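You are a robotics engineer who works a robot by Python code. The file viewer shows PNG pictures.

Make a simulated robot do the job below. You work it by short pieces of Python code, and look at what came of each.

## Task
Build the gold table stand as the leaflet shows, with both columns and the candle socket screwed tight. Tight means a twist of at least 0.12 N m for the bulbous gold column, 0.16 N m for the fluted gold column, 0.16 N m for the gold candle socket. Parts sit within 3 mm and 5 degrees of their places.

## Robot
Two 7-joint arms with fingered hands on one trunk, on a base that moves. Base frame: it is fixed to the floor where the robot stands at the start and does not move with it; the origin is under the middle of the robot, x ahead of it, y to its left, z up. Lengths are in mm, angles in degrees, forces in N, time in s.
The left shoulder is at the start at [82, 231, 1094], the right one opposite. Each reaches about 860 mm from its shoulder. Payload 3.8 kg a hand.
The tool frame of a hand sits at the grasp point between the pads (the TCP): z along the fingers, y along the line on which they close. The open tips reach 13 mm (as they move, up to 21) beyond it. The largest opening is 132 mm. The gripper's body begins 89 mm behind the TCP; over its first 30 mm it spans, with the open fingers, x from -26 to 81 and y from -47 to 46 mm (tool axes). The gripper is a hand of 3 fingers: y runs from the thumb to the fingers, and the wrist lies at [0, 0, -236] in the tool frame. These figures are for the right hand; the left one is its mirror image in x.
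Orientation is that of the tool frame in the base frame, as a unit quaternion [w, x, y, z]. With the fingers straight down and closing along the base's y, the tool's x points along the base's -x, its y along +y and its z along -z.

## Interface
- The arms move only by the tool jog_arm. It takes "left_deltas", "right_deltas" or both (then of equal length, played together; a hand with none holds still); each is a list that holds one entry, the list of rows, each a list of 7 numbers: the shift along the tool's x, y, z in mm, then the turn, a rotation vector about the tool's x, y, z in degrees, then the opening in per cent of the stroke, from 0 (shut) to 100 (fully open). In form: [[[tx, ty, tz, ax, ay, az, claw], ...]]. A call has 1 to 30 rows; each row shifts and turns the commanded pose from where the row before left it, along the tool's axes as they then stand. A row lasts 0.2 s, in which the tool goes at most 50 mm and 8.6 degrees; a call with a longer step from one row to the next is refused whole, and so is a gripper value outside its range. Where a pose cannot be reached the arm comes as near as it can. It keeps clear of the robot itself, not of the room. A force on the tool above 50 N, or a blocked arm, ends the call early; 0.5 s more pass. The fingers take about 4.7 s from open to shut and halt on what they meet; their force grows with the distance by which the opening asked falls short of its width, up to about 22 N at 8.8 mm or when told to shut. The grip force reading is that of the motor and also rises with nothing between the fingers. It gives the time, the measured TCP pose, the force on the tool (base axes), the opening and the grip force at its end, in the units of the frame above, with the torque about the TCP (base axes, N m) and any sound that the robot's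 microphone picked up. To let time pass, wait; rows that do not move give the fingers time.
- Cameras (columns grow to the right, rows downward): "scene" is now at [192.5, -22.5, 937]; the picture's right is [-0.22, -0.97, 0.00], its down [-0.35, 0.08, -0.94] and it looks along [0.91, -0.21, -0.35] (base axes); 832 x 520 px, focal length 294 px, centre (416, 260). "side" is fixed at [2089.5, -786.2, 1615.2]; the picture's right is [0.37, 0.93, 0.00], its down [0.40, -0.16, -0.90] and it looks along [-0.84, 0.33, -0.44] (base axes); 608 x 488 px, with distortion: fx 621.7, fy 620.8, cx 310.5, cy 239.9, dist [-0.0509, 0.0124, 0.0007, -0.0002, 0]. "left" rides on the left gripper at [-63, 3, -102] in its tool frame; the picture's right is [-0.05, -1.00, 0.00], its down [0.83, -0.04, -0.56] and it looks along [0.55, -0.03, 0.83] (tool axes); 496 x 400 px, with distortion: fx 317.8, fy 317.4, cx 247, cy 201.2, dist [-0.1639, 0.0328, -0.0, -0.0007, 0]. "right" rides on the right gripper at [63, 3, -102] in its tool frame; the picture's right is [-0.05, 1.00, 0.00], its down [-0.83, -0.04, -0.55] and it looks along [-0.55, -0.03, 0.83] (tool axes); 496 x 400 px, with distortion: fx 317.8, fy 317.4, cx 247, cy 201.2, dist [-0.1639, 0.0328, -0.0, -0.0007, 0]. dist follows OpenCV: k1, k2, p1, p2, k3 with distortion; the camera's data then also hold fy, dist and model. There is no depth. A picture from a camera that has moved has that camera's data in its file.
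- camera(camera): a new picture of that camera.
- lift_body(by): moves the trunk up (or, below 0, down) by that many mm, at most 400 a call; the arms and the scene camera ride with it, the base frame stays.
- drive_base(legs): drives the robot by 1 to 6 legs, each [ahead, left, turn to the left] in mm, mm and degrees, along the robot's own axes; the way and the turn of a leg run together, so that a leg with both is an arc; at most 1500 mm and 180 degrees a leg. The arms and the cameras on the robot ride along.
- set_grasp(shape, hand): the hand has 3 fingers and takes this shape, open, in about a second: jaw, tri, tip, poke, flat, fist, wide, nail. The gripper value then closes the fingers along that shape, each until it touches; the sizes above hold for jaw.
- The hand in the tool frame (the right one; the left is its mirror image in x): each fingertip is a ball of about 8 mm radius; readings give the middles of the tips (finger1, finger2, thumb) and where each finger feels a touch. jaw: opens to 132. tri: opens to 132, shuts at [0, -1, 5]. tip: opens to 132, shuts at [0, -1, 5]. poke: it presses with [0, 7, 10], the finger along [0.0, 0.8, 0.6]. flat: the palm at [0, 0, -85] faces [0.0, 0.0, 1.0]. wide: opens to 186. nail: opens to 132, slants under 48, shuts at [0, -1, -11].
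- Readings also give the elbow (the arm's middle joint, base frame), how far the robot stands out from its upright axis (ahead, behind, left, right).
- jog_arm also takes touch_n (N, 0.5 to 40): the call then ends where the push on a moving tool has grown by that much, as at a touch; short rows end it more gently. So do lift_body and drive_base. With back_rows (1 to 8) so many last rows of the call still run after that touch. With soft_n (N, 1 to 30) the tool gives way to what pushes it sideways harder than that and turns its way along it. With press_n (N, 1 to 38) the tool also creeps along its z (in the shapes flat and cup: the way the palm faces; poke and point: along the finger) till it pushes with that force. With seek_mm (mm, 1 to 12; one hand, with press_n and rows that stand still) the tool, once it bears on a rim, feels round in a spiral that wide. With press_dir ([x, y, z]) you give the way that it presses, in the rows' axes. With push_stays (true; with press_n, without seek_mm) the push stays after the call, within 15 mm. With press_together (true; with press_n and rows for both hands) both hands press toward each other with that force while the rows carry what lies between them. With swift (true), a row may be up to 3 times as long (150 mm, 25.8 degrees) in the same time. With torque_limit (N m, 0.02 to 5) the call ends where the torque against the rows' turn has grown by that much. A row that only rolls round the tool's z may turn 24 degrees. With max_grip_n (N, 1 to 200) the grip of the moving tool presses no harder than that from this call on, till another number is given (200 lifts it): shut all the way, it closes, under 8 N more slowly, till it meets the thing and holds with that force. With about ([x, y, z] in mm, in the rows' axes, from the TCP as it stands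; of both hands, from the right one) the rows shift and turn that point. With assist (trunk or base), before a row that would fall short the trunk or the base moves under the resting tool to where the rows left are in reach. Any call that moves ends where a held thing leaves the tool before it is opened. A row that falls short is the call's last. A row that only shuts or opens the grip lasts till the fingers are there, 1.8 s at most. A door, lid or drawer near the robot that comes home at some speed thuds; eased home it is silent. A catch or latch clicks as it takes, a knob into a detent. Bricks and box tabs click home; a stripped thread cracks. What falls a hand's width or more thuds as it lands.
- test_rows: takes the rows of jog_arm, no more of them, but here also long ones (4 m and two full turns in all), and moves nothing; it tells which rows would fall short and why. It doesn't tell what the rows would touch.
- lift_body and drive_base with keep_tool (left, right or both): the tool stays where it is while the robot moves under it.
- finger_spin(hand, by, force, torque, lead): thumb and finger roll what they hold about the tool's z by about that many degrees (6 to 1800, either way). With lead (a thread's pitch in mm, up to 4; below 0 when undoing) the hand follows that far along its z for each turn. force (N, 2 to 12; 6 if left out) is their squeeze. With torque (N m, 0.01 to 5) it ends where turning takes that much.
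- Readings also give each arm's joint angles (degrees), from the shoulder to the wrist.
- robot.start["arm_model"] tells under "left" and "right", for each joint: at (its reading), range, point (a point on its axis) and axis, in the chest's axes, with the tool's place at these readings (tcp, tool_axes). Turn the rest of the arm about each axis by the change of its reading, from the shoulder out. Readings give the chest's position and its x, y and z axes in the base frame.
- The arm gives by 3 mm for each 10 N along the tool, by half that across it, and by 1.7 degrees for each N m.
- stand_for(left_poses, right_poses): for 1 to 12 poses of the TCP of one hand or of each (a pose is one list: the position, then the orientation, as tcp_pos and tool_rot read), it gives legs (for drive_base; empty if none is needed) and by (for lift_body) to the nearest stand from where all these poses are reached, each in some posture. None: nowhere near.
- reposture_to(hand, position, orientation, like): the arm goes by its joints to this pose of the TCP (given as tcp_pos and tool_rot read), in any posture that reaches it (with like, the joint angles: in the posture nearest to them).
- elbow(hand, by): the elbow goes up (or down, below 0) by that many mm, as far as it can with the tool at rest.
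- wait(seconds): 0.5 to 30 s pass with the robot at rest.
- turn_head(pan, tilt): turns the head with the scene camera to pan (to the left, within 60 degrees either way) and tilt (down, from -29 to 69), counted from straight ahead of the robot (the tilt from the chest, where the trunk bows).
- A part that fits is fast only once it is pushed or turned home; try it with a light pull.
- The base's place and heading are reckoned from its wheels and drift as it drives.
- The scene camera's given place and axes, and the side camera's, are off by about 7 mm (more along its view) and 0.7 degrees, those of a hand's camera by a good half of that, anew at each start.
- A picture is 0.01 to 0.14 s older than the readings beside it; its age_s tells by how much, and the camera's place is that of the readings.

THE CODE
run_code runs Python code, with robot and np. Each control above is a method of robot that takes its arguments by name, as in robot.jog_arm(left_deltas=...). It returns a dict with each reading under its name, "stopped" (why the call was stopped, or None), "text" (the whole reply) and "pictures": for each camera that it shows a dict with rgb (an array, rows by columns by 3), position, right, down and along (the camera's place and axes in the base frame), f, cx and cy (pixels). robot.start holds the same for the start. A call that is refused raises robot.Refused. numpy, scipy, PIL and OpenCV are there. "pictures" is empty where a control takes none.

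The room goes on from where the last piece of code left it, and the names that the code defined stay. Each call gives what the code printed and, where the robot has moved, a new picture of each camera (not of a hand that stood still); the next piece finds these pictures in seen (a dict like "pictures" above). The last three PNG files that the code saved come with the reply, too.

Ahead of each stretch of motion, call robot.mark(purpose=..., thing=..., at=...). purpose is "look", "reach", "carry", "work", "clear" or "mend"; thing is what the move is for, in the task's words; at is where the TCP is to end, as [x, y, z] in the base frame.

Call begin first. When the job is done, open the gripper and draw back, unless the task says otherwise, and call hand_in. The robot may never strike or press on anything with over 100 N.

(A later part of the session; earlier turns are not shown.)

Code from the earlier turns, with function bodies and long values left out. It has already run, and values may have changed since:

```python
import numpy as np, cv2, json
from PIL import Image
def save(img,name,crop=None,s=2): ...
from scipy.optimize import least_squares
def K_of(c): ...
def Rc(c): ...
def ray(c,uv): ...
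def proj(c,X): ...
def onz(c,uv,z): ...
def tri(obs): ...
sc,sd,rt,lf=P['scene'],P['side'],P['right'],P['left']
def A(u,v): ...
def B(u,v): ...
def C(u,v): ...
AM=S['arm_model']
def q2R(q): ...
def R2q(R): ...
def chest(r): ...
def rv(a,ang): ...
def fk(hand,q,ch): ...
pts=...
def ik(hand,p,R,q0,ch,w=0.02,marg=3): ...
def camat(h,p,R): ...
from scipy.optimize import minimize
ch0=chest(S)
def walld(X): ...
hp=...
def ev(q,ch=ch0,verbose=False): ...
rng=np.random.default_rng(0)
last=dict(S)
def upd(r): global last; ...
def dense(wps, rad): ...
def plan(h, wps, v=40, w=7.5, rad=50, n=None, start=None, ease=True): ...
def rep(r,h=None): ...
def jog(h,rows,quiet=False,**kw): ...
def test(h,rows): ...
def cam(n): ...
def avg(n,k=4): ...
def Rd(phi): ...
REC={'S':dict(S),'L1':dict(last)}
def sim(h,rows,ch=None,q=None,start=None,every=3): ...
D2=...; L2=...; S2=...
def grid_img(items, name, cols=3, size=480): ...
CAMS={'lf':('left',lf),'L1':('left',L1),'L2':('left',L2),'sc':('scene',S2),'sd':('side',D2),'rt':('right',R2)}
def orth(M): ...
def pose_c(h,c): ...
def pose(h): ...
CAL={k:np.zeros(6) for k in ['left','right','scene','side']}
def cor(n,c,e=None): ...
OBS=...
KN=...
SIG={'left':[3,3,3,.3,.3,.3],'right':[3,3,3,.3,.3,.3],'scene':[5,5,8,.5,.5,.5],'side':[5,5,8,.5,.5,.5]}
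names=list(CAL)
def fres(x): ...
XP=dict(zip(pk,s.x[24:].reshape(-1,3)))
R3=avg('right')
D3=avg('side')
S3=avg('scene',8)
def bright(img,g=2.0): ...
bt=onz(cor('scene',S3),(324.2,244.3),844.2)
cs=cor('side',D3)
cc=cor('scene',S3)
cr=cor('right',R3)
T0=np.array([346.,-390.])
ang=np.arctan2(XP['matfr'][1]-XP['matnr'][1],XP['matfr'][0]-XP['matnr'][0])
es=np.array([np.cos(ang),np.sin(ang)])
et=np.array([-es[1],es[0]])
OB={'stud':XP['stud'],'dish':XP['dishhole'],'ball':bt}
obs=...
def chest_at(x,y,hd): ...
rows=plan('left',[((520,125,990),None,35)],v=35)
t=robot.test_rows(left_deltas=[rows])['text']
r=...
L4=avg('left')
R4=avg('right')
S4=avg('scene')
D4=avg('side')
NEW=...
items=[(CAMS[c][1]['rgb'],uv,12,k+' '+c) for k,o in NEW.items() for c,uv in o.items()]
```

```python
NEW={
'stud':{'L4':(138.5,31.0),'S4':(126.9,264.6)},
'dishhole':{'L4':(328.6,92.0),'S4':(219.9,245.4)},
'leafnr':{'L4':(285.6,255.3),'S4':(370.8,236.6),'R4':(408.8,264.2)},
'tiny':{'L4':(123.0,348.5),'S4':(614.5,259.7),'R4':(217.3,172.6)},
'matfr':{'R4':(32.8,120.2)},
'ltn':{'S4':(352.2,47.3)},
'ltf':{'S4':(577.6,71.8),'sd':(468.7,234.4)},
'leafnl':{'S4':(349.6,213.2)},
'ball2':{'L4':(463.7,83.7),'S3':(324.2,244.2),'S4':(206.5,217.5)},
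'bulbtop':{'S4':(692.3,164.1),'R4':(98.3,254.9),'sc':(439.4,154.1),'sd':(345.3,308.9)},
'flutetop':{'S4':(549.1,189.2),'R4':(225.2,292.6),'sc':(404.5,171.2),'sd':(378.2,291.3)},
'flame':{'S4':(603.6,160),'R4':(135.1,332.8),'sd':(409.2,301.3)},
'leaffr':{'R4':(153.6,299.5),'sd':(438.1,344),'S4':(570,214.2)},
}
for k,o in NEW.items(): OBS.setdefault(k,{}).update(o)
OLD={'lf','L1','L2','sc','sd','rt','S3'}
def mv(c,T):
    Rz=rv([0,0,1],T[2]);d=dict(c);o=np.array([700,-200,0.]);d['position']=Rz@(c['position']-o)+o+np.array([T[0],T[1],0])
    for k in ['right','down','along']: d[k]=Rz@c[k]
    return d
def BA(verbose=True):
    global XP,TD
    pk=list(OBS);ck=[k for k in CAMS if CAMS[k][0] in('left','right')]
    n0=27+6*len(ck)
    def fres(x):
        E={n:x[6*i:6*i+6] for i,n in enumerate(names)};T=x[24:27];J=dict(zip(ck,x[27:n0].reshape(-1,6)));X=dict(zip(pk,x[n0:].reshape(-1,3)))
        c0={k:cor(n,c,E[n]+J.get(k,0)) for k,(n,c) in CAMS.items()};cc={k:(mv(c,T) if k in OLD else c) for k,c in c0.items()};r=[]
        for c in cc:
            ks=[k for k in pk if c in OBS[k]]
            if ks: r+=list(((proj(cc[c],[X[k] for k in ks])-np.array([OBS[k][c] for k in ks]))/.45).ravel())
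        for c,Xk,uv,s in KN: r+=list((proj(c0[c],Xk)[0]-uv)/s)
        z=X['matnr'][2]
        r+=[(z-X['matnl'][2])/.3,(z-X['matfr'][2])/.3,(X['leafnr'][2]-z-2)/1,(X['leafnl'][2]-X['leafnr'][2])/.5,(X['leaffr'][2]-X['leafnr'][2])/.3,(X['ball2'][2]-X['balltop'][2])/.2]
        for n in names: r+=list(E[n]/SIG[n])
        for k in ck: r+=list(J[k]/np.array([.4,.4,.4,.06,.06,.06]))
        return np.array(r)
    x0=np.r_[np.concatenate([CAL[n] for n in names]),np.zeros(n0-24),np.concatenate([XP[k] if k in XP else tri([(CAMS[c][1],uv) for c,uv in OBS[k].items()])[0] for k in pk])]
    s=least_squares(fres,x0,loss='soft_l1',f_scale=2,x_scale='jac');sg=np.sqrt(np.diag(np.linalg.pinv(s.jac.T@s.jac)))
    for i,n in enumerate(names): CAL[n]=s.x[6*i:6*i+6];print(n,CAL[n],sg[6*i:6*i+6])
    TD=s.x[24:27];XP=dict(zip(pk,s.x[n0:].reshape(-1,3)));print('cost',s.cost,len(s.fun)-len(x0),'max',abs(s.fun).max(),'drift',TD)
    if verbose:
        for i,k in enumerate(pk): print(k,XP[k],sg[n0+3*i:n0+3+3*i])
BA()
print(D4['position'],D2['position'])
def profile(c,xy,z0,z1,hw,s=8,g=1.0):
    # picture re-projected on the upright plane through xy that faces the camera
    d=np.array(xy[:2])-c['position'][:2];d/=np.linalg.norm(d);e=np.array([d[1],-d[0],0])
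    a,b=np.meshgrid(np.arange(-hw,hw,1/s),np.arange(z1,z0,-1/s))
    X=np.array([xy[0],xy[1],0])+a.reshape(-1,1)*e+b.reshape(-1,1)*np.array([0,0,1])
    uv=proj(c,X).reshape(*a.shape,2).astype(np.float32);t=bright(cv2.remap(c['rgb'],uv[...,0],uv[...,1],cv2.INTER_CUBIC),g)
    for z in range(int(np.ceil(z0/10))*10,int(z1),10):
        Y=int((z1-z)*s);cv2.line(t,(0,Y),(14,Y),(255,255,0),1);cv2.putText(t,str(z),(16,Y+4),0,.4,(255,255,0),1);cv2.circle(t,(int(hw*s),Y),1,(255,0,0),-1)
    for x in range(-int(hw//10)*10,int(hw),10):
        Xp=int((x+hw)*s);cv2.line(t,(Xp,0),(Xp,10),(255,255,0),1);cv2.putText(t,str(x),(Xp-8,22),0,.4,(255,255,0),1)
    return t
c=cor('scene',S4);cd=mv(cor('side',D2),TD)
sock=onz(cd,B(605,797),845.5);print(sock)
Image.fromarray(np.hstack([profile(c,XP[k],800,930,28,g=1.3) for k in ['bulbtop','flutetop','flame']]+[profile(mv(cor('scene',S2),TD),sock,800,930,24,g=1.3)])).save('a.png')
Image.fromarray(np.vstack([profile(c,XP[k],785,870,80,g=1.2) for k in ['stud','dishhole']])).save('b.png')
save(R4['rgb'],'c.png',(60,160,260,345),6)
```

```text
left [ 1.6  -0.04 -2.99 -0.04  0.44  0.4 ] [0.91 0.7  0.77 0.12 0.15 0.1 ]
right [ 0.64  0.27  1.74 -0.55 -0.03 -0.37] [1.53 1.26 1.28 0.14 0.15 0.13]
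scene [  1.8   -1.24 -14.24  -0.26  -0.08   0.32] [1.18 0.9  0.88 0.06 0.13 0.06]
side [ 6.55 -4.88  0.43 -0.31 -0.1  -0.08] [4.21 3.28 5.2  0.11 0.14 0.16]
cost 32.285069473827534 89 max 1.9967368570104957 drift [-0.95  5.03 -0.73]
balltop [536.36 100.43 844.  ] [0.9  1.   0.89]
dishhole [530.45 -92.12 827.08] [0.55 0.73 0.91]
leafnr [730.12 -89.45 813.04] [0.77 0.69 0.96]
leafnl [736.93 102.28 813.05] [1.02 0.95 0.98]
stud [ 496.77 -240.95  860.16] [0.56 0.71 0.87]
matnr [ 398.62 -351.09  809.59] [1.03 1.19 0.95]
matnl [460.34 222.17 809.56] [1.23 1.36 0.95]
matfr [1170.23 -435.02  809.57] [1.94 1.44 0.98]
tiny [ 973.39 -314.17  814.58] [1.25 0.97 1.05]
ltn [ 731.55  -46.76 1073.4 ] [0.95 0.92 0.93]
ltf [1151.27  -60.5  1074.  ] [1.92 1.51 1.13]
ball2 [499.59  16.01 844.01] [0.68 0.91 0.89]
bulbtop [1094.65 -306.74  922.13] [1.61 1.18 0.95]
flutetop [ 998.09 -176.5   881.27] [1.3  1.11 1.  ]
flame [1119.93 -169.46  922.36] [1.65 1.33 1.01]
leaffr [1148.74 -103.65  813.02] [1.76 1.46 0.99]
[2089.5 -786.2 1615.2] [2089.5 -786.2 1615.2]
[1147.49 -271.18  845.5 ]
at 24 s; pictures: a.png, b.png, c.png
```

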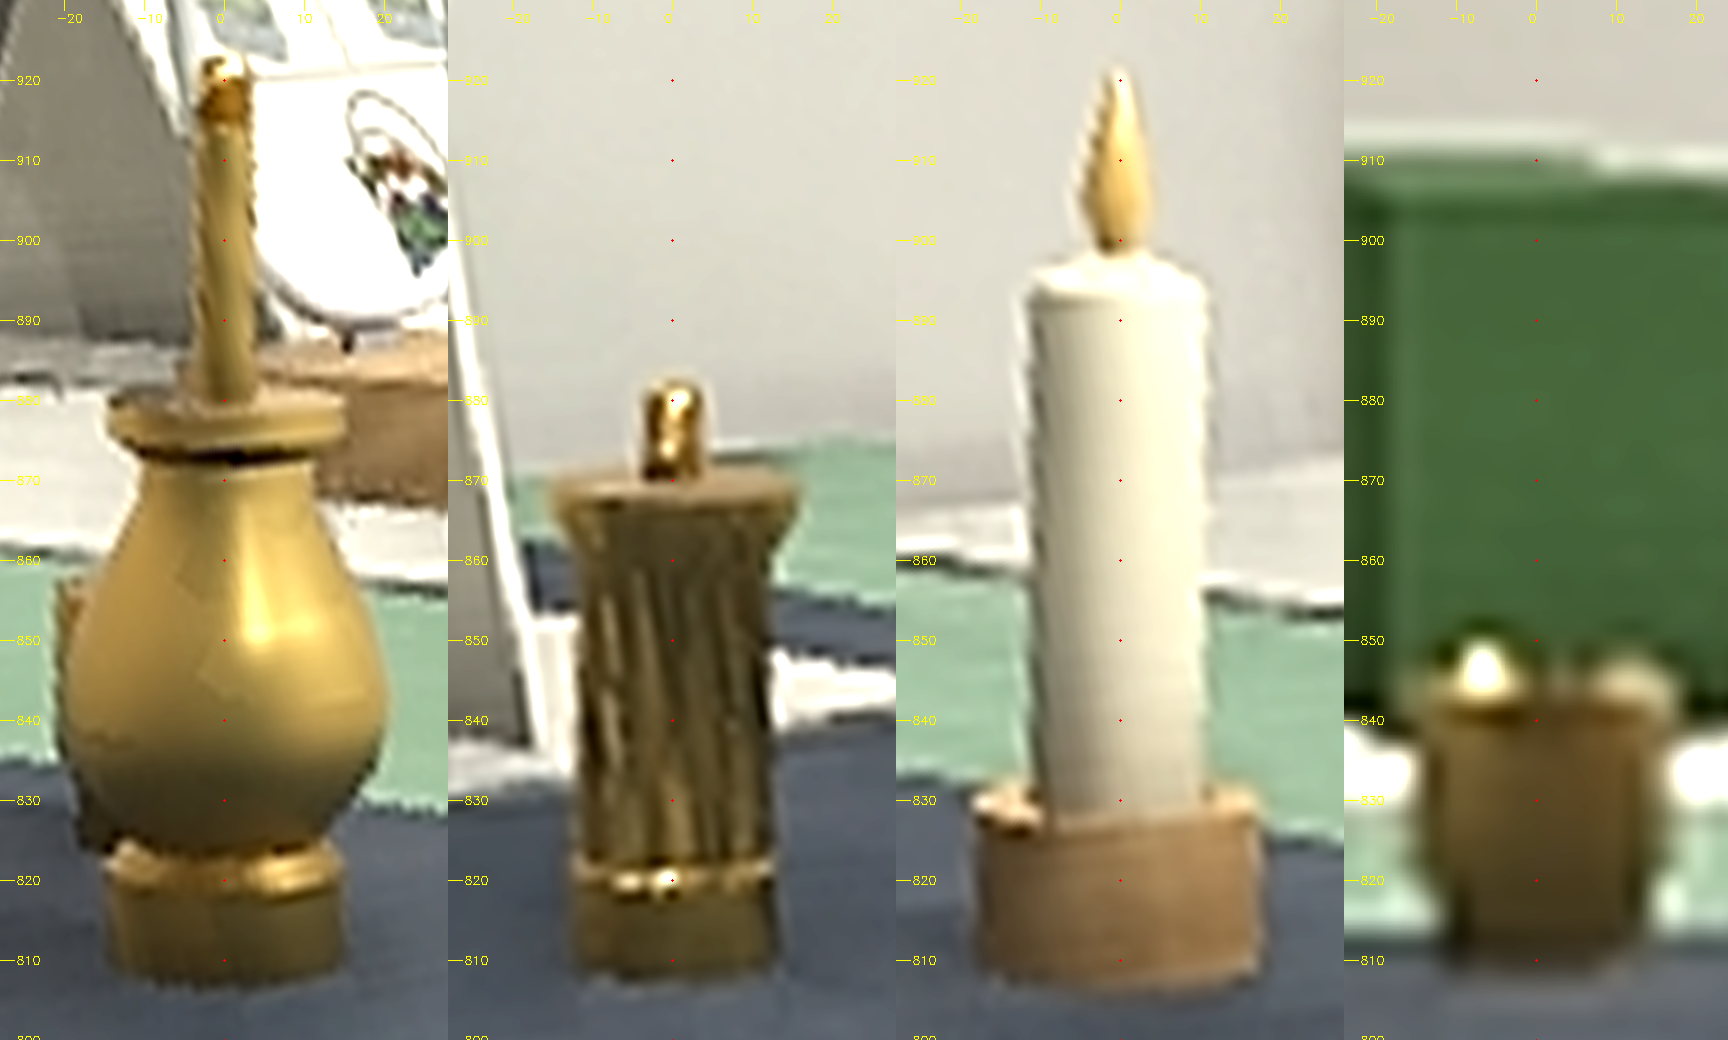

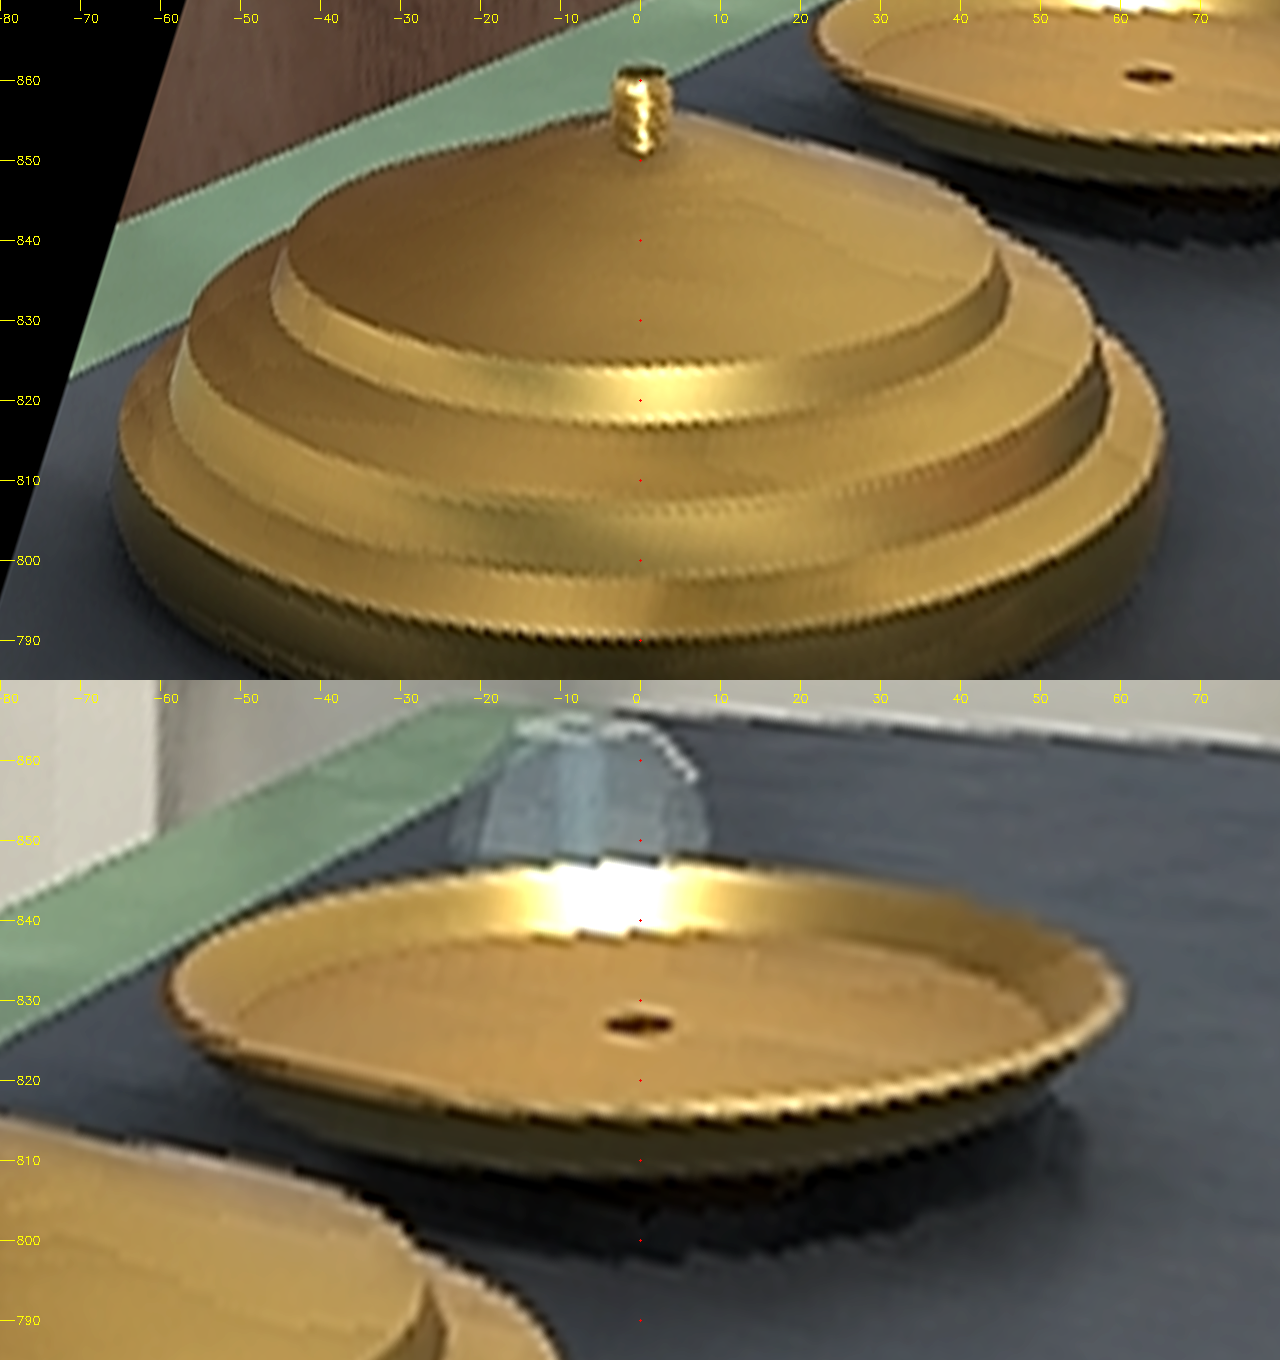

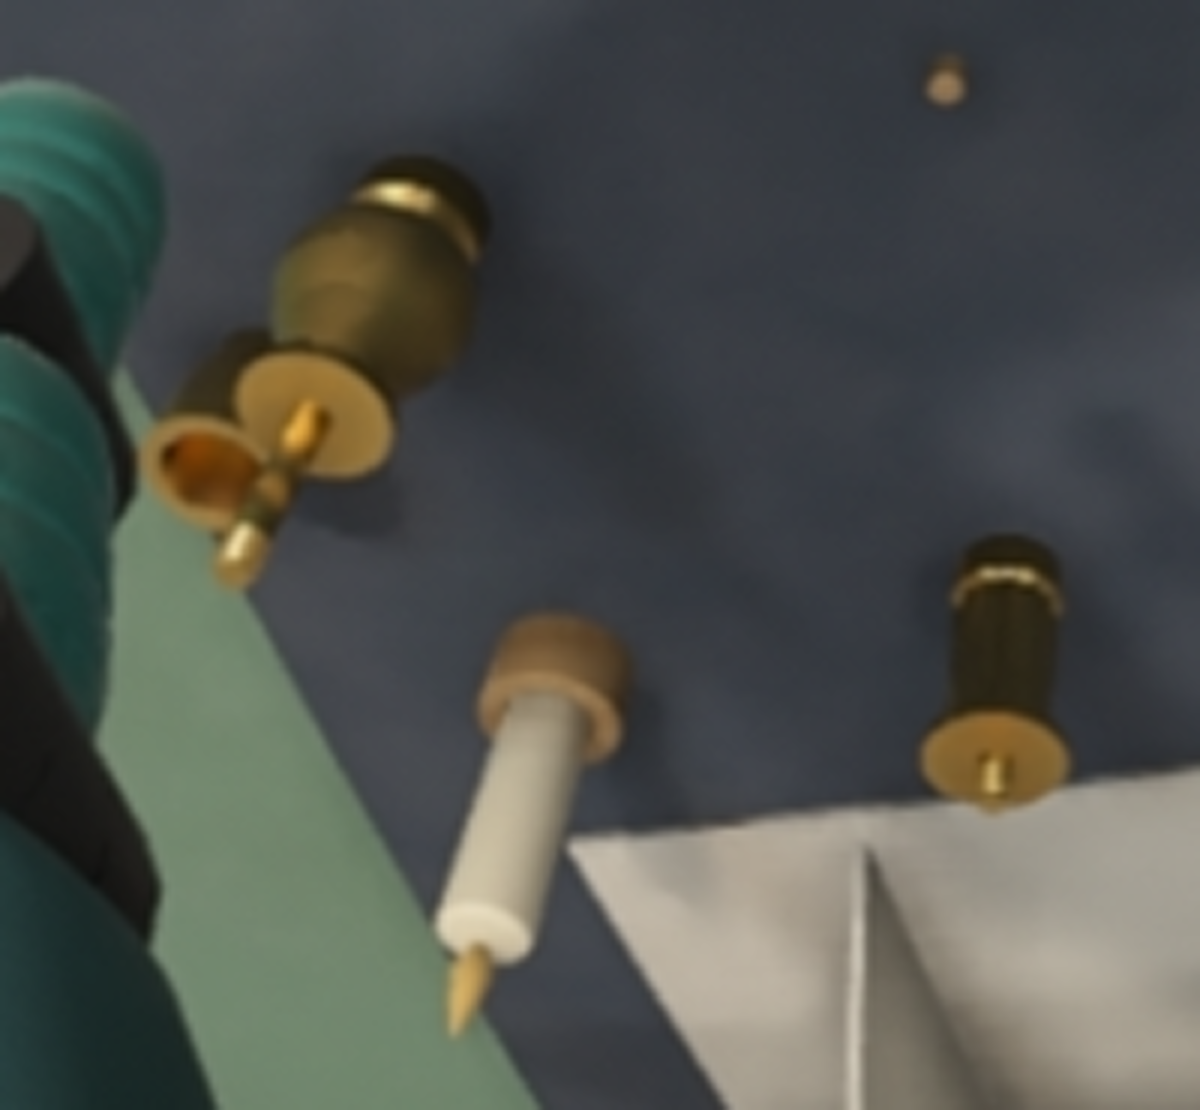

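```python
ch=chest(last);ST=XP['stud'][:2].copy()
WR=onz(cor('scene',S4),(333,279),822);print('wreath',WR)
def best(h,p,R,seeds):
    for q0 in seeds:
        q,e=ik(h,np.array(p,float),R,q0,ch,w=0.03)
        print('   ',q.round(0),'err',round(e,1),'elb',fk(h,q,ch)[2][3].round(0))
seedsR=[[38,127,18,100,-45,91,0],[130,50,-120,70,-45,85,0],[130,50,120,70,45,85,0]]
for k,p,phi in [('bulb',[*XP['bulbtop'][:2],848],34),('bulb hover',[*XP['bulbtop'][:2],960],34),('flute',[*XP['flutetop'][:2],855],-90),('candle',[*XP['flame'][:2],880],-90),('stand',[*ST,890],199),('stand hi',[*ST,1130],199)]:
    print('R',k);best('right',p,Rd(phi),seedsR)
for k,p,phi in [('park',[290,-200,1000],0),('ball',[*XP['ball2'][:2],832],0),('dish',[*XP['dishhole'][:2],835],0),('stand',[*ST,945],0),('stand hi',[*ST,1060],0)]:
    print('L',k);best('left',p,Rd(phi),seedsR)
```

```text
wreath [ 648.33 -246.95  822.  ]
R bulb
    [ 55.  88. -20.  97. -92.  96. -21.] err 0.0 elb [1132. -602. 1054.]
    [ 135.   98. -122.   98.  -74.   70.  -25.] err 0.0 elb [1113. -590. 1177.]
    [ 151.   30.  144.   98.   50.   50. -110.] err 0.1 elb [ 867. -387. 1261.]
R bulb hover
    [ -2. 132.  18.  87. -51.  76. -35.] err 0.0 elb [1066. -600. 1248.]
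    [ 145.  100. -114.   95.  -72.   89.  -26.] err 0.0 elb [1111. -605. 1192.]
    [167.  34. 143.  94.  29.  58. -95.] err 0.1 elb [ 868. -447. 1331.]
R flute
    [-63. 144.  85.  73. -75.  76. 105.] err 13.2 elb [1052. -490. 1139.]
    [ 144.   63. -144.   79.  -45.   59.   96.] err 0.1 elb [1006. -442. 1229.]
    [140.   9. 135.  79.  65.  70.  31.] err 0.0 elb [ 770. -347. 1181.]
R candle
    [-63. 144.  82.  51. -70.  79.  83.] err 17.1 elb [1052. -490. 1138.]
    [ 136.   66. -140.   55.  -41.   71.   76.] err 0.0 elb [1030. -444. 1193.]
    [132.  28. 131.  55.  60.  78.  33.] err 0.0 elb [ 886. -350. 1163.]
R stand
    [ -56.  144.   90.  128.  -87.   35. -124.] err 200.3 elb [1045. -490. 1163.]
    [ 137.   18.  -92.   78.  -68.   77. -125.] err 0.1 elb [ 771. -347. 1180.]
    [142. -20. 144.  25.  69. 104. 169.] err 81.4 elb [ 623. -392. 1125.]
R stand hi
    [ -25.  144.   90.  116.  -55.   47. -132.] err 187.1 elb [1017. -527. 1258.]
    [ 156.   16.  -84.   50.  -54.  104. -139.] err 0.1 elb [ 732. -404. 1279.]
    [167. -20. 133.  35.  79. 112. 169.] err 47.4 elb [ 594. -458. 1233.]
L park
    [ 17. 139.   9. 104. -46.  75.  33.] err 0.0 elb [ 149. -458. 1291.]
    [ 152.  100. -110.  110.  -68.   94.   48.] err 0.0 elb [  89. -418. 1203.]
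    [167.   8. 128. 110.  50.  72. -53.] err 0.0 elb [ 508. -390. 1311.]
L ball
    [-63. 144.  83.  86. -80.  49.  50.] err 106.9 elb [ 185. -325. 1137.]
    [ 126.   38. -124.   41.  -46.   73.   29.] err 0.0 elb [ 376. -248. 1134.]
    [130.   9. 141.  40.  57.  77.  -3.] err 0.0 elb [ 492. -278. 1122.]
L dish
    [-63. 144.  87.  98. -82.  57.  63.] err 75.5 elb [ 186. -325. 1139.]
    [ 141.   46. -130.   81.  -50.   57.   52.] err 0.0 elb [ 340. -271. 1216.]
    [147. -11. 144.  81.  68.  68. -18.] err 0.0 elb [ 591. -367. 1171.]
L stand
    [-46. 144.  89. 111. -69.  83.  77.] err 8.9 elb [ 198. -337. 1196.]
    [ 164.   64. -130.  117.  -55.   62.   71.] err 0.1 elb [ 247. -350. 1304.]
    [167. -20. 139. 112.  67.  84. -35.] err 22.6 elb [ 625. -463. 1230.]
L stand hi
    [-31. 144.  90. 101. -57.  94.  73.] err 13.4 elb [ 203. -360. 1240.]
    [ 167.   69. -116.  107.  -49.   83.   69.] err 0.0 elb [ 226. -368. 1311.]
    [167. -20. 120. 102.  62. 105. -34.] err 21.8 elb [ 621. -465. 1239.]
at 24 s; pictures: none, as the robot has not moved
```

```python
def lin(h,q1,n=10):
    q0=np.array(last[h+'_joint angles'])
    for t in np.linspace(0,1,n+1):
        p,R,pt=fk(h,q0+(q1-q0)*t,ch);print(round(t,1),p.round(0),'z',R[:,2],'elb',pt[3].round(0),'wr',pt[5].round(0))
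pR=np.r_[XP['bulbtop'][:2],985];qR,e=ik('right',pR,Rd(34),[125,92,-95,95,-75,95,-26],ch);print(qR,e);lin('right',qR)
for pL,seed in [(np.array([300,-130,1000.]),[140,70,-100,100,-68,94,48]),(np.array([330,-60,980.]),[130,60,-90,80,-75,94,38])]:
    qL,e=ik('left',pL,Rd(0),seed,ch);print(qL,e);lin('left',qL)
```

```text
[129.04 100.34 -91.68  92.96 -73.03  96.27 -24.79] 0.0008010153070369789
0.0 [ 910. -426. 1048.] z [ 0.  0. -1.] elb [1071. -677. 1259.] wr [ 909. -427. 1285.]
0.1 [ 938. -412. 1052.] z [-0.04  0.05 -1.  ] elb [1082. -686. 1244.] wr [ 947. -423. 1288.]
0.2 [ 965. -400. 1051.] z [-0.07  0.08 -0.99] elb [1092. -691. 1228.] wr [ 982. -419. 1286.]
0.3 [ 990. -388. 1046.] z [-0.1   0.1  -0.99] elb [1101. -690. 1212.] wr [1013. -412. 1280.]
0.4 [1011. -376. 1038.] z [-0.12  0.11 -0.99] elb [1109. -685. 1197.] wr [1040. -403. 1271.]
0.5 [1029. -364. 1027.] z [-0.14  0.11 -0.98] elb [1115. -675. 1185.] wr [1061. -391. 1259.]
0.6 [1043. -351. 1014.] z [-0.14  0.1  -0.98] elb [1119. -663. 1176.] wr [1077. -376. 1247.]
0.7 [1056. -339. 1003.] z [-0.13  0.08 -0.99] elb [1121. -648. 1170.] wr [1087. -358. 1236.]
0.8 [1068. -327.  993.] z [-0.11  0.06 -0.99] elb [1121. -632. 1169.] wr [1093. -340. 1228.]
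0.9 [1080. -316.  987.] z [-0.06  0.03 -1.  ] elb [1118. -617. 1173.] wr [1095. -323. 1222.]
1.0 [1095. -307.  985.] z [-0. -0. -1.] elb [1114. -602. 1180.] wr [1095. -307. 1221.]
[ 139.68   90.31 -100.66   94.18  -68.8    93.9    41.49] 0.002325579558919692
0.0 [ 537. -164.  990.] z [-0. -0. -1.] elb [ 627. -448. 1210.] wr [ 537. -163. 1226.]
0.1 [ 359. -153. 1115.] z [-0.25  0.12 -0.96] elb [ 586. -408. 1246.] wr [ 417. -181. 1342.]
0.2 [ 204. -245. 1223.] z [-0.48  0.02 -0.88] elb [ 537. -376. 1273.] wr [ 317. -249. 1431.]
0.3 [ 132. -405. 1307.] z [-0.56 -0.26 -0.79] elb [ 486. -353. 1290.] wr [ 266. -344. 1492.]
0.4 [ 171. -566. 1364.] z [-0.42 -0.57 -0.71] elb [ 434. -336. 1299.] wr [ 271. -432. 1531.]
0.5 [ 300. -656. 1393.] z [-0.09 -0.75 -0.66] elb [ 383. -325. 1300.] wr [ 322. -480. 1549.]
0.6 [ 460. -634. 1389.] z [ 0.29 -0.7  -0.66] elb [ 332. -319. 1294.] wr [ 392. -469. 1545.]
0.7 [ 573. -506. 1345.] z [ 0.54 -0.45 -0.72] elb [ 280. -317. 1280.] wr [ 446. -400. 1515.]
0.8 [ 583. -329. 1258.] z [ 0.55 -0.14 -0.83] elb [ 228. -324. 1260.] wr [ 454. -296. 1453.]
0.9 [ 480. -182. 1136.] z [ 0.33  0.04 -0.94] elb [ 175. -340. 1235.] wr [ 403. -192. 1359.]
1.0 [ 300. -130. 1000.] z [-0.  0. -1.] elb [ 124. -370. 1205.] wr [ 300. -130. 1236.]
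[127.81  77.38 -90.44  76.23 -72.51  94.48  36.72] 0.001709584350678408
0.0 [ 537. -164.  990.] z [-0. -0. -1.] elb [ 627. -448. 1210.] wr [ 537. -163. 1226.]
0.1 [ 371. -147. 1106.] z [-0.27  0.1  -0.96] elb [ 591. -407. 1237.] wr [ 435. -170. 1332.]
0.2 [ 225. -220. 1219.] z [-0.54 -0.01 -0.84] elb [ 549. -373. 1256.] wr [ 352. -218. 1418.]
0.3 [ 152. -357. 1321.] z [-0.66 -0.3  -0.69] elb [ 505. -345. 1267.] wr [ 308. -286. 1484.]
0.4 [ 183. -502. 1402.] z [-0.54 -0.64 -0.54] elb [ 460. -324. 1271.] wr [ 312. -350. 1529.]
0.5 [ 308. -590. 1449.] z [-0.2  -0.88 -0.43] elb [ 415. -307. 1268.] wr [ 356. -382. 1551.]
0.6 [ 473. -575. 1446.] z [ 0.24 -0.88 -0.42] elb [ 371. -294. 1259.] wr [ 417. -368. 1545.]
0.7 [ 601. -456. 1385.] z [ 0.57 -0.64 -0.52] elb [ 325. -287. 1245.] wr [ 466. -305. 1508.]
0.8 [ 629. -280. 1269.] z [ 0.64 -0.29 -0.71] elb [ 277. -286. 1227.] wr [ 477. -213. 1437.]
0.9 [ 530. -126. 1121.] z [ 0.42 -0.03 -0.91] elb [ 226. -294. 1206.] wr [ 431. -119. 1336.]
1.0 [330. -60. 980.] z [-0.  0. -1.] elb [ 176. -314. 1184.] wr [ 330.  -60. 1216.]
at 24 s; pictures: none, as the robot has not moved
```

```python
def fl(a): return [float(x) for x in a]
pL=np.array([292,-225,950.]);RL=Rd(-3);qL,e=ik('left',pL,RL,[135,90,-100,110,-75,90,48],ch);print(qL,e)
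robot.mark(purpose="clear",thing="gold base",at=fl(pL))
try:
    r=upd(robot.reposture_to(hand='left',position=fl(pL),orientation=R2q(RL),like=fl(qL)));rep(r,'left')
except robot.Refused as ex: print('refused',ex)
pR=np.r_[XP['bulbtop'][:2],975];qR,e=ik('right',pR,Rd(34),[130,88,-105,95,-75,92,-26],ch);print(qR)
robot.mark(purpose="reach",thing="bulbous gold column",at=fl([pR[0],pR[1],848]))
try:
    r=upd(robot.reposture_to(hand='right',position=fl(pR),orientation=R2q(Rd(34)),like=fl(qR)));rep(r,'right')
except robot.Refused as ex: print('refused',ex)
R5=avg('right');L5=avg('left');S5=avg('scene')
save(R5['rgb'],'a.png',None,2.5)
```

```text
[136.43 104.82 -99.02 119.95 -71.84  89.4   49.17] 0.0029264479045561843
refused it found no way there; nothing moved
[ 135.4   100.42 -100.8    93.69  -72.48   93.38  -25.09]
t 28.4 stopped: None
  right tcp [1095.6, -307.5, 974.8] F [0.4, -1.4, 0.0] M [0.01, -0.04, -0.03] w 131.8 g 0.0 
   q [136.2, 100.3, -101.9, 93.5, -72.4, 93.1, -25.2] elbow [1114.9, -603.0, 1187.3]
at 28 s; pictures: scene, right, side, a.png
```

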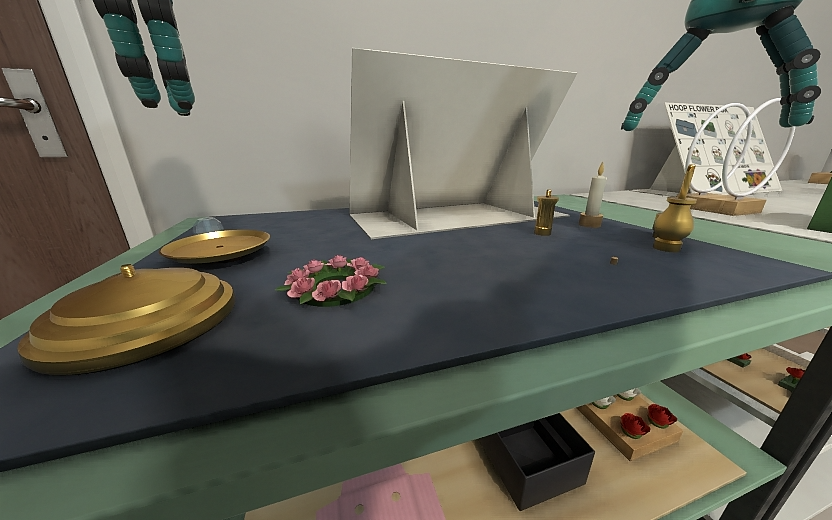

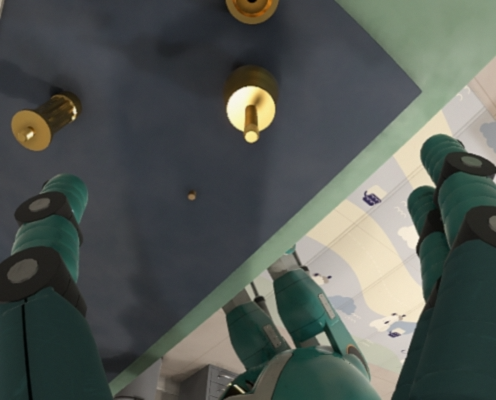

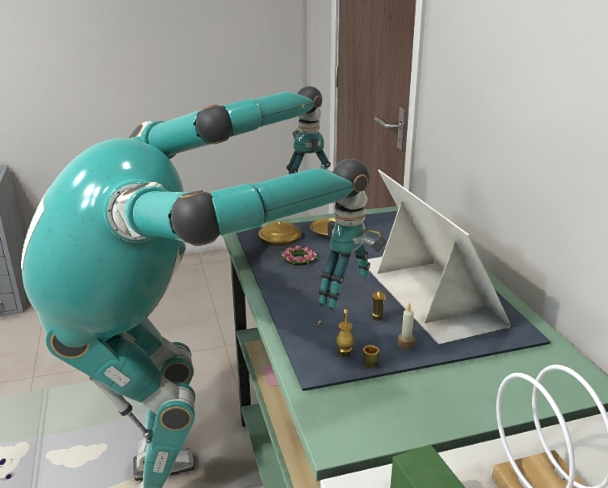

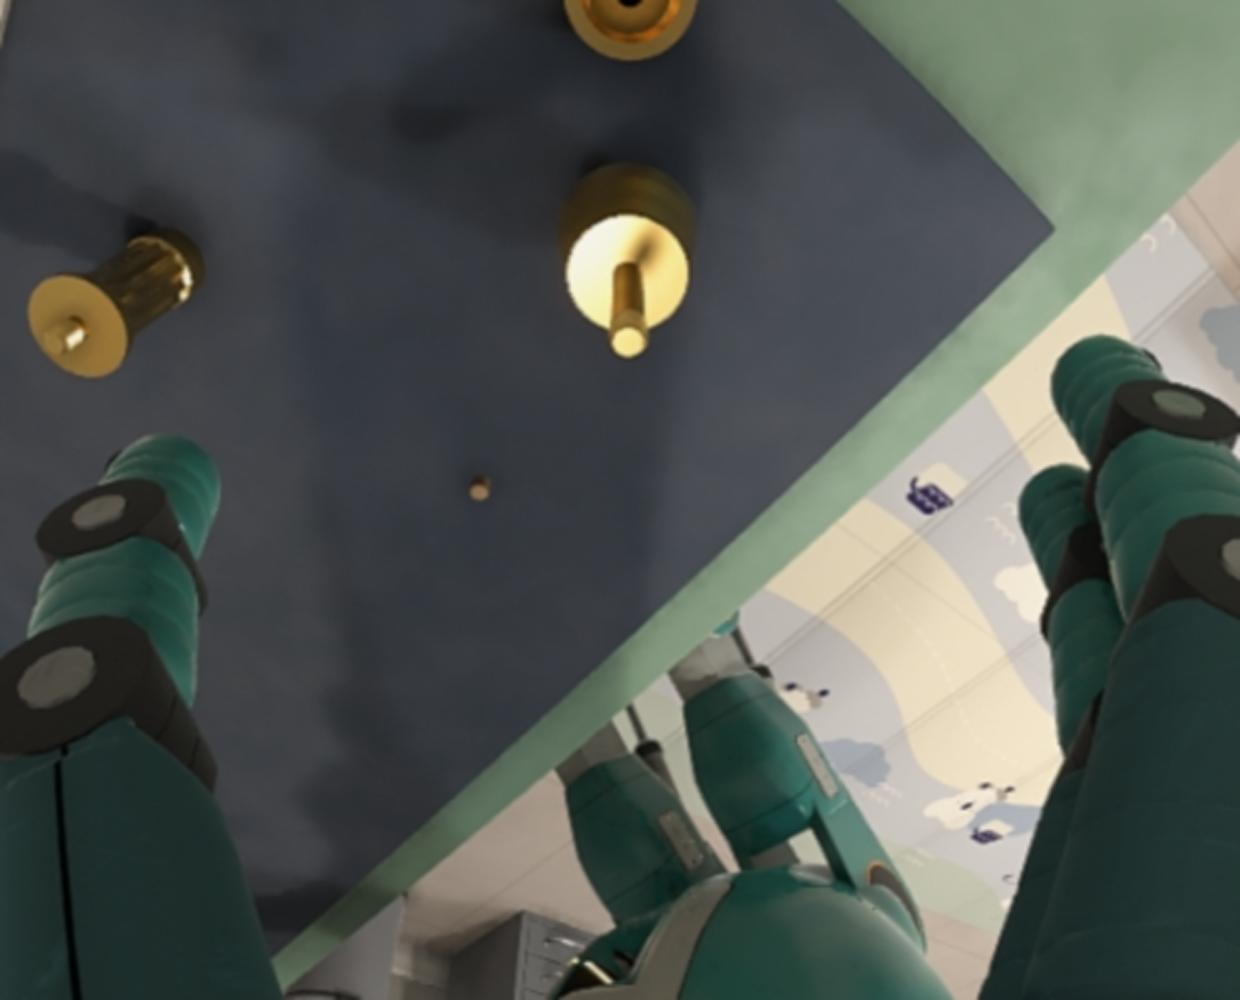

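```python
CAMS['R5']=('right',R5)
N5={'bulbtop':C(628,341),'flutetop':C(58,341),'tiny':C(480,487),'matfr':C(1055,229)}
for k,uv in N5.items(): OBS[k]['R5']=uv;print(k,uv,proj(cor('right',R5),XP[k]))
p5,Rr5=pose_c('right',R5)
KN+=[('R5',p5+Rr5@np.array([12,74.2,5]),C(1097,381),3),('R5',p5+Rr5@np.array([-12,74.2,5]),C(1059,506),3),('R5',p5+Rr5@np.array([0,-75,4]),C(172,481),3)]
BA()
grid_img([(R5['rgb'],uv,12,k) for k,uv in N5.items()],'a.png',4,300)
ch=chest(last);q0=np.array(last['left_joint angles'])
qB,e=ik('left',np.r_[XP['ball2'][:2],900],Rd(0),[120,42,-90,40,-75,90,30],ch);print('ball hover',qB,e)
def dev(h,qa,qb,n=8):
    F=[fk(h,qa+(qb-qa)*t,ch) for t in np.linspace(0,1,n+1)];Pp=np.array([f[0] for f in F]);d=Pp[-1]-Pp[0]
    t=np.clip((Pp-Pp[0])@d/(d@d),0,1);return np.linalg.norm(Pp-Pp[0]-np.outer(t,d),axis=1).max(),min(Pp[0,2],Pp[-1,2])-Pp[:,2].min(),F
tgt=np.r_[ST,880]
def evp(q,verbose=False):
    p,R,pt=fk('left',q,ch);c=camat('left',p,R);v=tgt-c['position'];D=np.linalg.norm(v)
    a=np.degrees(np.arccos(v@c['along']/D));az=np.degrees(np.arctan2(v[1],v[0]))
    H=p+hp[:,:3]@R.T;cl=(np.linalg.norm(H[:,:2]-ST,axis=1)-hp[:,3]).min();low=(H[:,2]-hp[:,3]).min()
    d1,s1,F1=dev('left',q0,q,6);d2,s2,F2=dev('left',q,qB,6)
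    cost=D*.1+max(a-20,0)*2+max(abs(az-15)-20,0)+max(165-cl,0)+max(880-low,0)+.15*(d1+d2)+max(d1-130,0)+max(d2-130,0)+max(s1-15,0)+max(s2-15,0)+max(900-pt[3][2],0)
    if verbose: print(q.round(0),'p',p.round(0),'z',R[:,2],'x',R[:,0],'elb',pt[3].round(0),'D,a,az',round(D),round(a),round(az),'cl',round(cl),'low',round(low),'dev',np.round([d1,s1,d2,s2]))
    return cost
rg=np.array(AM['left']['range']);bd=[(a+6,b-6) for a,b in rg];out=[]
for t in range(8):
    qs=np.array([rng.uniform(80,130),rng.uniform(0,50),rng.uniform(-20,60),rng.uniform(40,100),rng.uniform(-60,30),rng.uniform(60,105),rng.uniform(-60,60)])
    o=minimize(evp,qs,method='Nelder-Mead',bounds=bd,options=dict(maxfev=700,adaptive=True));out.append((o.fun,o.x))
out.sort(key=lambda a:a[0])
for f,q in out[:5]: print(round(f,1),end=' ');evp(q,True)
```

```text
bulbtop (250.9, 136.1) [[244.18 134.84]]
flutetop (22.9, 136.1) [[ 18.81 137.9 ]]
tiny (191.7, 194.5) [[188.85 195.1 ]]
matfr (421.7, 91.3) [[417.82  90.98]]
left [ 1.55 -0.12 -3.06 -0.04  0.45  0.44] [0.91 0.7  0.73 0.12 0.14 0.09]
right [-0.72 -0.77  0.64 -0.59 -0.06 -0.39] [0.67 0.7  0.79 0.11 0.1  0.1 ]
scene [  2.31  -0.64 -15.33  -0.26  -0.02   0.33] [0.97 0.75 0.56 0.06 0.11 0.05]
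side [ 4.48 -4.36 -5.52 -0.31 -0.07 -0.06] [3.58 3.1  3.86 0.11 0.12 0.15]
cost 36.15044813547637 103 max 2.2920243486018737 drift [-0.53  6.08 -0.74]
balltop [536.73 101.33 843.46] [0.8  0.83 0.76]
dishhole [530.6  -91.84 826.43] [0.53 0.7  0.73]
leafnr [730.92 -89.35 812.41] [0.58 0.59 0.78]
leafnl [737.77 103.08 812.5 ] [0.84 0.76 0.84]
stud [ 496.65 -241.14  859.67] [0.52 0.69 0.73]
matnr [ 398.14 -351.68  809.01] [0.86 1.09 0.77]
matnl [460.56 223.41 808.96] [1.13 1.12 0.77]
matfr [1172.51 -436.62  809.02] [0.69 0.7  0.79]
tiny [ 975.   -314.88  813.87] [0.5  0.44 0.83]
ltn [ 732.38  -46.55 1073.63] [0.79 0.82 0.86]
ltf [1153.61  -60.71 1074.3 ] [1.34 1.1  1.04]
ball2 [499.72  16.61 843.48] [0.66 0.84 0.76]
bulbtop [1096.17 -308.1   922.13] [0.5  0.45 0.77]
flutetop [1000.26 -176.66  880.55] [0.57 0.53 0.8 ]
flame [1122.1  -169.97  922.17] [0.91 0.84 0.89]
leaffr [1151.09 -103.91  812.41] [1.05 1.   0.82]
ball hover [121.51  41.21 -89.54  38.5  -74.7   89.81  33.7 ] 0.0005683205852087742
112.0 [  54.   99.    2.   18.   -3.  109. -131.] p [  21. -169. 1249.] z [0.87 0.43 0.25] x [ 0.4  -0.31 -0.86] elb [  58. -431. 1122.] D,a,az 714 23 -5 cl 441 low 1149 dev [130.   0.  99.  15.]
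127.8 [  47.   76.   46.   11.  -36.  102. -125.] p [ -42. -118. 1079.] z [0.61 0.61 0.5 ] x [ 0.78 -0.35 -0.53] elb [  67. -414. 1011.] D,a,az 680 34 -7 cl 521 low 919 dev [123.  15.  67.  15.]
166.2 [101. 140. -16. 138. -28. 109.  72.] p [ 279. -465. 1103.] z [-0.09  0.08 -0.99] x [ 0.96  0.26 -0.06] elb [  68. -634. 1224.] D,a,az 493 20 43 cl 264 low 1081 dev [193.   0. 112.   0.]
176.1 [107. 139. -14. 137. -27. 108.  58.] p [ 290. -466. 1119.] z [-0.02  0.21 -0.98] x [ 1.   -0.03 -0.03] elb [  61. -636. 1209.] D,a,az 498 20 43 cl 245 low 1090 dev [199.   0. 130.   0.]
217.5 [ 52.  90.  16.  18. -12. 109.  32.] p [  21. -152. 1202.] z [0.85 0.39 0.35] x [-0.4   0.05  0.92] elb [  61. -416. 1080.] D,a,az 583 84 -5 cl 433 low 1078 dev [130.   0.  75.  15.]
at 28 s; pictures: a.png
```

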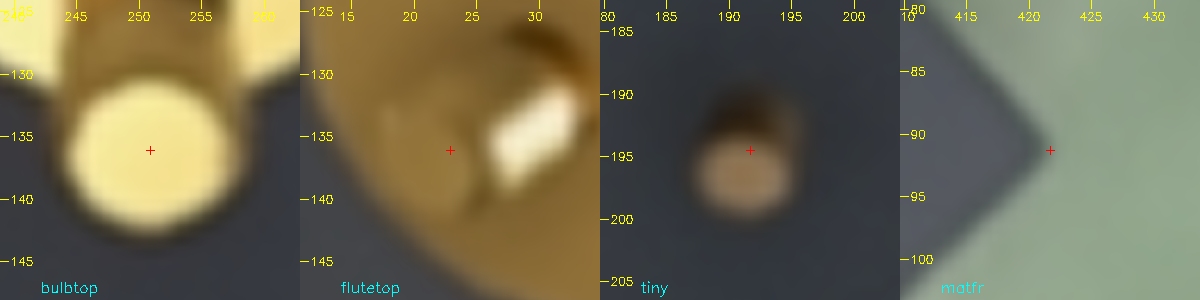

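```python
OBS['bulbtop']['R5']=(250.8,136.4);OBS['flutetop']['R5']=(21.2,136.0);OBS['tiny']['R5']=(191.6,194.4)
BA(False);print(XP['bulbtop'],XP['flutetop'])
qB2=qB+np.array([0,0,0,0,180,-2*qB[5],-180]);print(qB2,fk('left',qB2,ch)[0])
def evp(q,qE,verbose=False):
    p,R,pt=fk('left',q,ch)
    H=p+hp[:,:3]@R.T;cl=(np.linalg.norm(H[:,:2]-ST,axis=1)-hp[:,3]).min();low=(H[:,2]-hp[:,3]).min();wd=(walld(H)-hp[:,3]).min()
    cl=min(cl,min(np.linalg.norm((pt[3]+(pt[5]-pt[3])*t)[:2]-ST)-50 for t in (0,.5,1)))
    d1,s1,F1=dev('left',q0,q,6);d2,s2,F2=dev('left',q,qE,6)
    L=sum(np.linalg.norm(np.diff([f[0] for f in F],axis=0),axis=1).sum() for F in (F1,F2))
    cost=.05*L+max(150-cl,0)+max(900-low,0)+max(150-wd,0)+.05*(d1+d2)+max(d1-140,0)+max(d2-140,0)+max(s1-15,0)+max(s2-5,0)+max(900-pt[3][2],0)
    if verbose: print(q.round(0),'p',p.round(0),'z',R[:,2],'x',R[:,0],'elb',pt[3].round(0),'L',round(L),'cl',round(cl),'wall',round(wd),'dev',np.round([d1,s1,d2,s2]))
    return cost
OUT={}
for nm,qE in [('normal',qB),('flip',qB2)]:
    out=[]
    for t in range(5):
        qs=(q0+qE)/2+rng.normal(0,15,7);qs[0]=rng.uniform(70,100);qs[1]=rng.uniform(20,50);qs[5]=rng.uniform(-40,40)
        o=minimize(evp,qs,args=(qE,),method='Nelder-Mead',bounds=bd,options=dict(maxfev=700,adaptive=True));out.append((o.fun,o.x))
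    out.sort(key=lambda a:a[0]);OUT[nm]=out
    for f,q in out[:3]: print(nm,round(f,1),end=' ');evp(q,qE,True)
```

```text
left [ 1.51 -0.1  -3.25 -0.06  0.46  0.44] [0.91 0.69 0.72 0.12 0.14 0.09]
right [-0.9  -0.99  0.99 -0.66 -0.02 -0.4 ] [0.68 0.7  0.8  0.11 0.1  0.1 ]
scene [  2.43  -0.86 -15.32  -0.25  -0.04   0.32] [0.97 0.74 0.56 0.06 0.11 0.05]
side [ 4.8  -4.75 -5.38 -0.32 -0.08 -0.07] [3.61 3.12 3.87 0.11 0.12 0.15]
cost 36.83399633759882 103 max 2.305483224226287 drift [-0.59  6.1  -0.75]
[1096.05 -308.03  922.39] [1000.22 -176.19  880.96]
[ 121.51   41.21  -89.54   38.5   105.3   -89.81 -146.3 ] [499.61  16.69 899.83]
normal 72.5 [ 64.  72.  -1.   8.  25. 109. -10.] p [   2. -118. 1147.] z [0.46 0.18 0.87] x [-0.58 -0.68  0.45] elb [ 113. -354. 1006.] L 1316 cl 350 wall 401 dev [68.  0. 66.  5.]
normal 74.3 [ 59.  71.  30.  11.  -7. 109.  72.] p [   3. -127. 1135.] z [0.54 0.23 0.81] x [-0.74  0.58  0.33] elb [ 100. -370. 1001.] L 1348 cl 367 wall 397 dev [72.  0. 65.  0.]
normal 76.0 [ 70.  79. -21.  14.  41. 105.  25.] p [  15. -117. 1228.] z [0.5  0.1  0.86] x [-0.85 -0.14  0.51] elb [ 105. -355. 1042.] L 1384 cl 358 wall 375 dev [67.  0. 69.  2.]
flip 85.4 [ 59.  58.  43.  33. 135. -68. 156.] p [  38.   44. 1072.] z [0.4  0.74 0.54] x [-0.01 -0.59  0.81] elb [ 133. -360.  945.] L 1477 cl 333 wall 264 dev [139.   0.  93.   5.]
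flip 86.1 [  62.   58.   35.   34.  141.  -61. -166.] p [  58.   75. 1090.] z [0.37 0.75 0.55] x [-0.61 -0.26  0.75] elb [ 142. -347.  951.] L 1476 cl 320 wall 208 dev [140.   0. 105.   3.]
flip 97.7 [ 73.  83.   1.  35. 157. -33. -52.] p [ -27.   84. 1277.] z [0.12 0.88 0.46] x [-0.73  0.39 -0.56] elb [  95. -365. 1076.] L 1702 cl 371 wall 224 dev [135.   0. 117.   0.]
at 28 s; pictures: none, as the robot has not moved
```

```python
x,y,hd=last['robot x, y, heading']
def margin(h,p,R,seed,chx):
    ok=-1;qq=None
    for m in [0.3,2,4,6,9,12]:
        q,e=ik(h,np.array(p,float),R,seed,chx,w=0.01,marg=m)
        if e<.5: ok=m;qq=q
        else: break
    return ok,(None if qq is None else qq.round(0))
for dx,dh in [(0,0),(0,-5),(0,-8),(0,-11),(-20,-11),(-30,-15)]:
    chx=chest_at(x+dx,y,hd+dh);print(dx,dh)
    for k,p in [('ball',[*XP['ball2'][:2],832]),('dish',[*XP['dishhole'][:2],835]),('dish up',[*XP['dishhole'][:2],1060]),('stand',[*ST,945]),('stand hi',[*ST,1060])]:
        print('   L',k,*margin('left',p,Rd(0),[160,-15,130,100,65,90,-20],chx))
    print('   R hi',*margin('right',[*ST,1135],Rd(199),[156,16,-84,50,-54,104,-139],chx))
    print('   R candle',*margin('right',[*XP['flame'][:2],885],Rd(-90),[136,66,-130,55,-41,71,76],chx))
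```

```text
0 0
   L ball 12 [128.   7. 130.  39.  68.  80.  -5.]
   L dish 9 [144. -14. 137.  81.  74.  73. -19.]
   L dish up 12 [158.  -5. 127.  66.  62.  97. -12.]
   L stand -1 None
   L stand hi -1 None
   R hi 9 [ 157.   16.  -84.   48.  -54.  105. -140.]
   R candle 12 [ 134.   68. -135.   54.  -45.   73.   77.]
0 -5
   L ball 12 [130.   7. 130.  52.  69.  78. -11.]
   L dish 9 [143. -12. 134.  87.  76.  73. -24.]
   L dish up 12 [158.  -3. 124.  73.  61.  96. -16.]
   L stand -1 None
   L stand hi -1 None
   R hi 9 [ 159.    7.  -86.   37.  -51.  106. -147.]
   R candle 12 [ 131.   58. -132.   44.  -43.   76.   74.]
0 -8
   L ball 12 [130.   9. 130.  58.  69.  77. -15.]
   L dish 12 [143. -10. 134.  91.  76.  72. -26.]
   L dish up 12 [158.  -2. 122.  77.  61.  95. -18.]
   L stand 0.3 [168. -23. 134. 124.  69.  80. -39.]
   L stand hi 0.3 [170. -21. 117. 114.  58.  97. -37.]
   R hi 6 [ 160.    0.  -83.   27.  -54.  109. -152.]
   R candle 12 [ 128.   52. -130.   37.  -41.   79.   72.]
0 -11
   L ball 12 [131.  10. 129.  63.  70.  76. -18.]
   L dish 12 [142.  -8. 133.  94.  76.  71. -29.]
   L dish up 12 [158.  -1. 121.  81.  60.  95. -20.]
   L stand 2 [166. -21. 131. 127.  68.  79. -41.]
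   L stand hi 2 [168. -20. 114. 116.  57.  97. -39.]
   R hi -1 None
   R candle 12 [ 125.   44. -128.   25.  -40.   83.   68.]
-20 -11
   L ball 12 [131.   9. 129.  61.  70.  76. -15.]
   L dish 12 [142.  -9. 133.  92.  76.  72. -25.]
   L dish up 12 [158.  -2. 122.  79.  60.  95. -17.]
   L stand 0.3 [168. -23. 133. 125.  69.  80. -37.]
   L stand hi 0.3 [170. -21. 117. 115.  58.  97. -35.]
   R hi 6 [ 160.    0.  -82.   27.  -54.  109. -154.]
   R candle -1 None
-30 -15
   L ball 12 [131.  11. 129.  66.  71.  75. -18.]
   L dish 12 [142.  -7. 132.  96.  77.  71. -27.]
   L dish up 12 [158.  -0. 120.  82.  59.  94. -18.]
   L stand 2 [167. -21. 131. 128.  68.  79. -37.]
   L stand hi 2 [168. -20. 113. 117.  57.  97. -35.]
   R hi -1 None
   R candle -1 None
at 28 s; pictures: none, as the robot has not moved
```

```python
import time
done=False
for pL in [(292,-200,950),(260,-100,980),(170,-100,1000),(80,-130,1000),(80,-130,1120)]:
    for flip in (0,1):
        pL=np.array(pL,float);RL=Rd(np.degrees(np.arctan2(*(ST-pL[:2])[::-1])))
        qL,e=ik('left',pL,RL,[100,70,-60,80,-90,100,30],ch)
        if flip: qL=qL+np.array([0,0,0,0,180,-2*qL[5],-180 if qL[6]>8 else 180])
        robot.mark(purpose="clear",thing="gold base",at=fl(pL));t0=time.time()
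        try:
            r=upd(robot.reposture_to(hand='left',position=fl(pL),orientation=R2q(RL),like=fl(qL)));rep(r,'left');done=True;break
        except robot.Refused as ex: print(pL,qL.round(0),'refused',ex,round(time.time()-t0,1))
    if done: break
```

```text
[ 292. -200.  950.] [ 97. 100. -56. 114. -74.  95.  40.] refused it found no way there; nothing moved 0.4
[ 292. -200.  950.] [  97.  100.  -56.  114.  106.  -95. -140.] refused it found no way there; nothing moved 0.3
t 37.9 stopped: None
  left tcp [260.1, -98.8, 979.2] F [0.3, -0.3, 0.8] M [-0.02, 0.01, 0.0] w 45.7 g 0.1 
   q [99.7, 86.5, -51.5, 85.1, -83.0, 106.8, 4.8] elbow [118.3, -346.5, 1126.5]
at 38 s; pictures: scene, left, side
```

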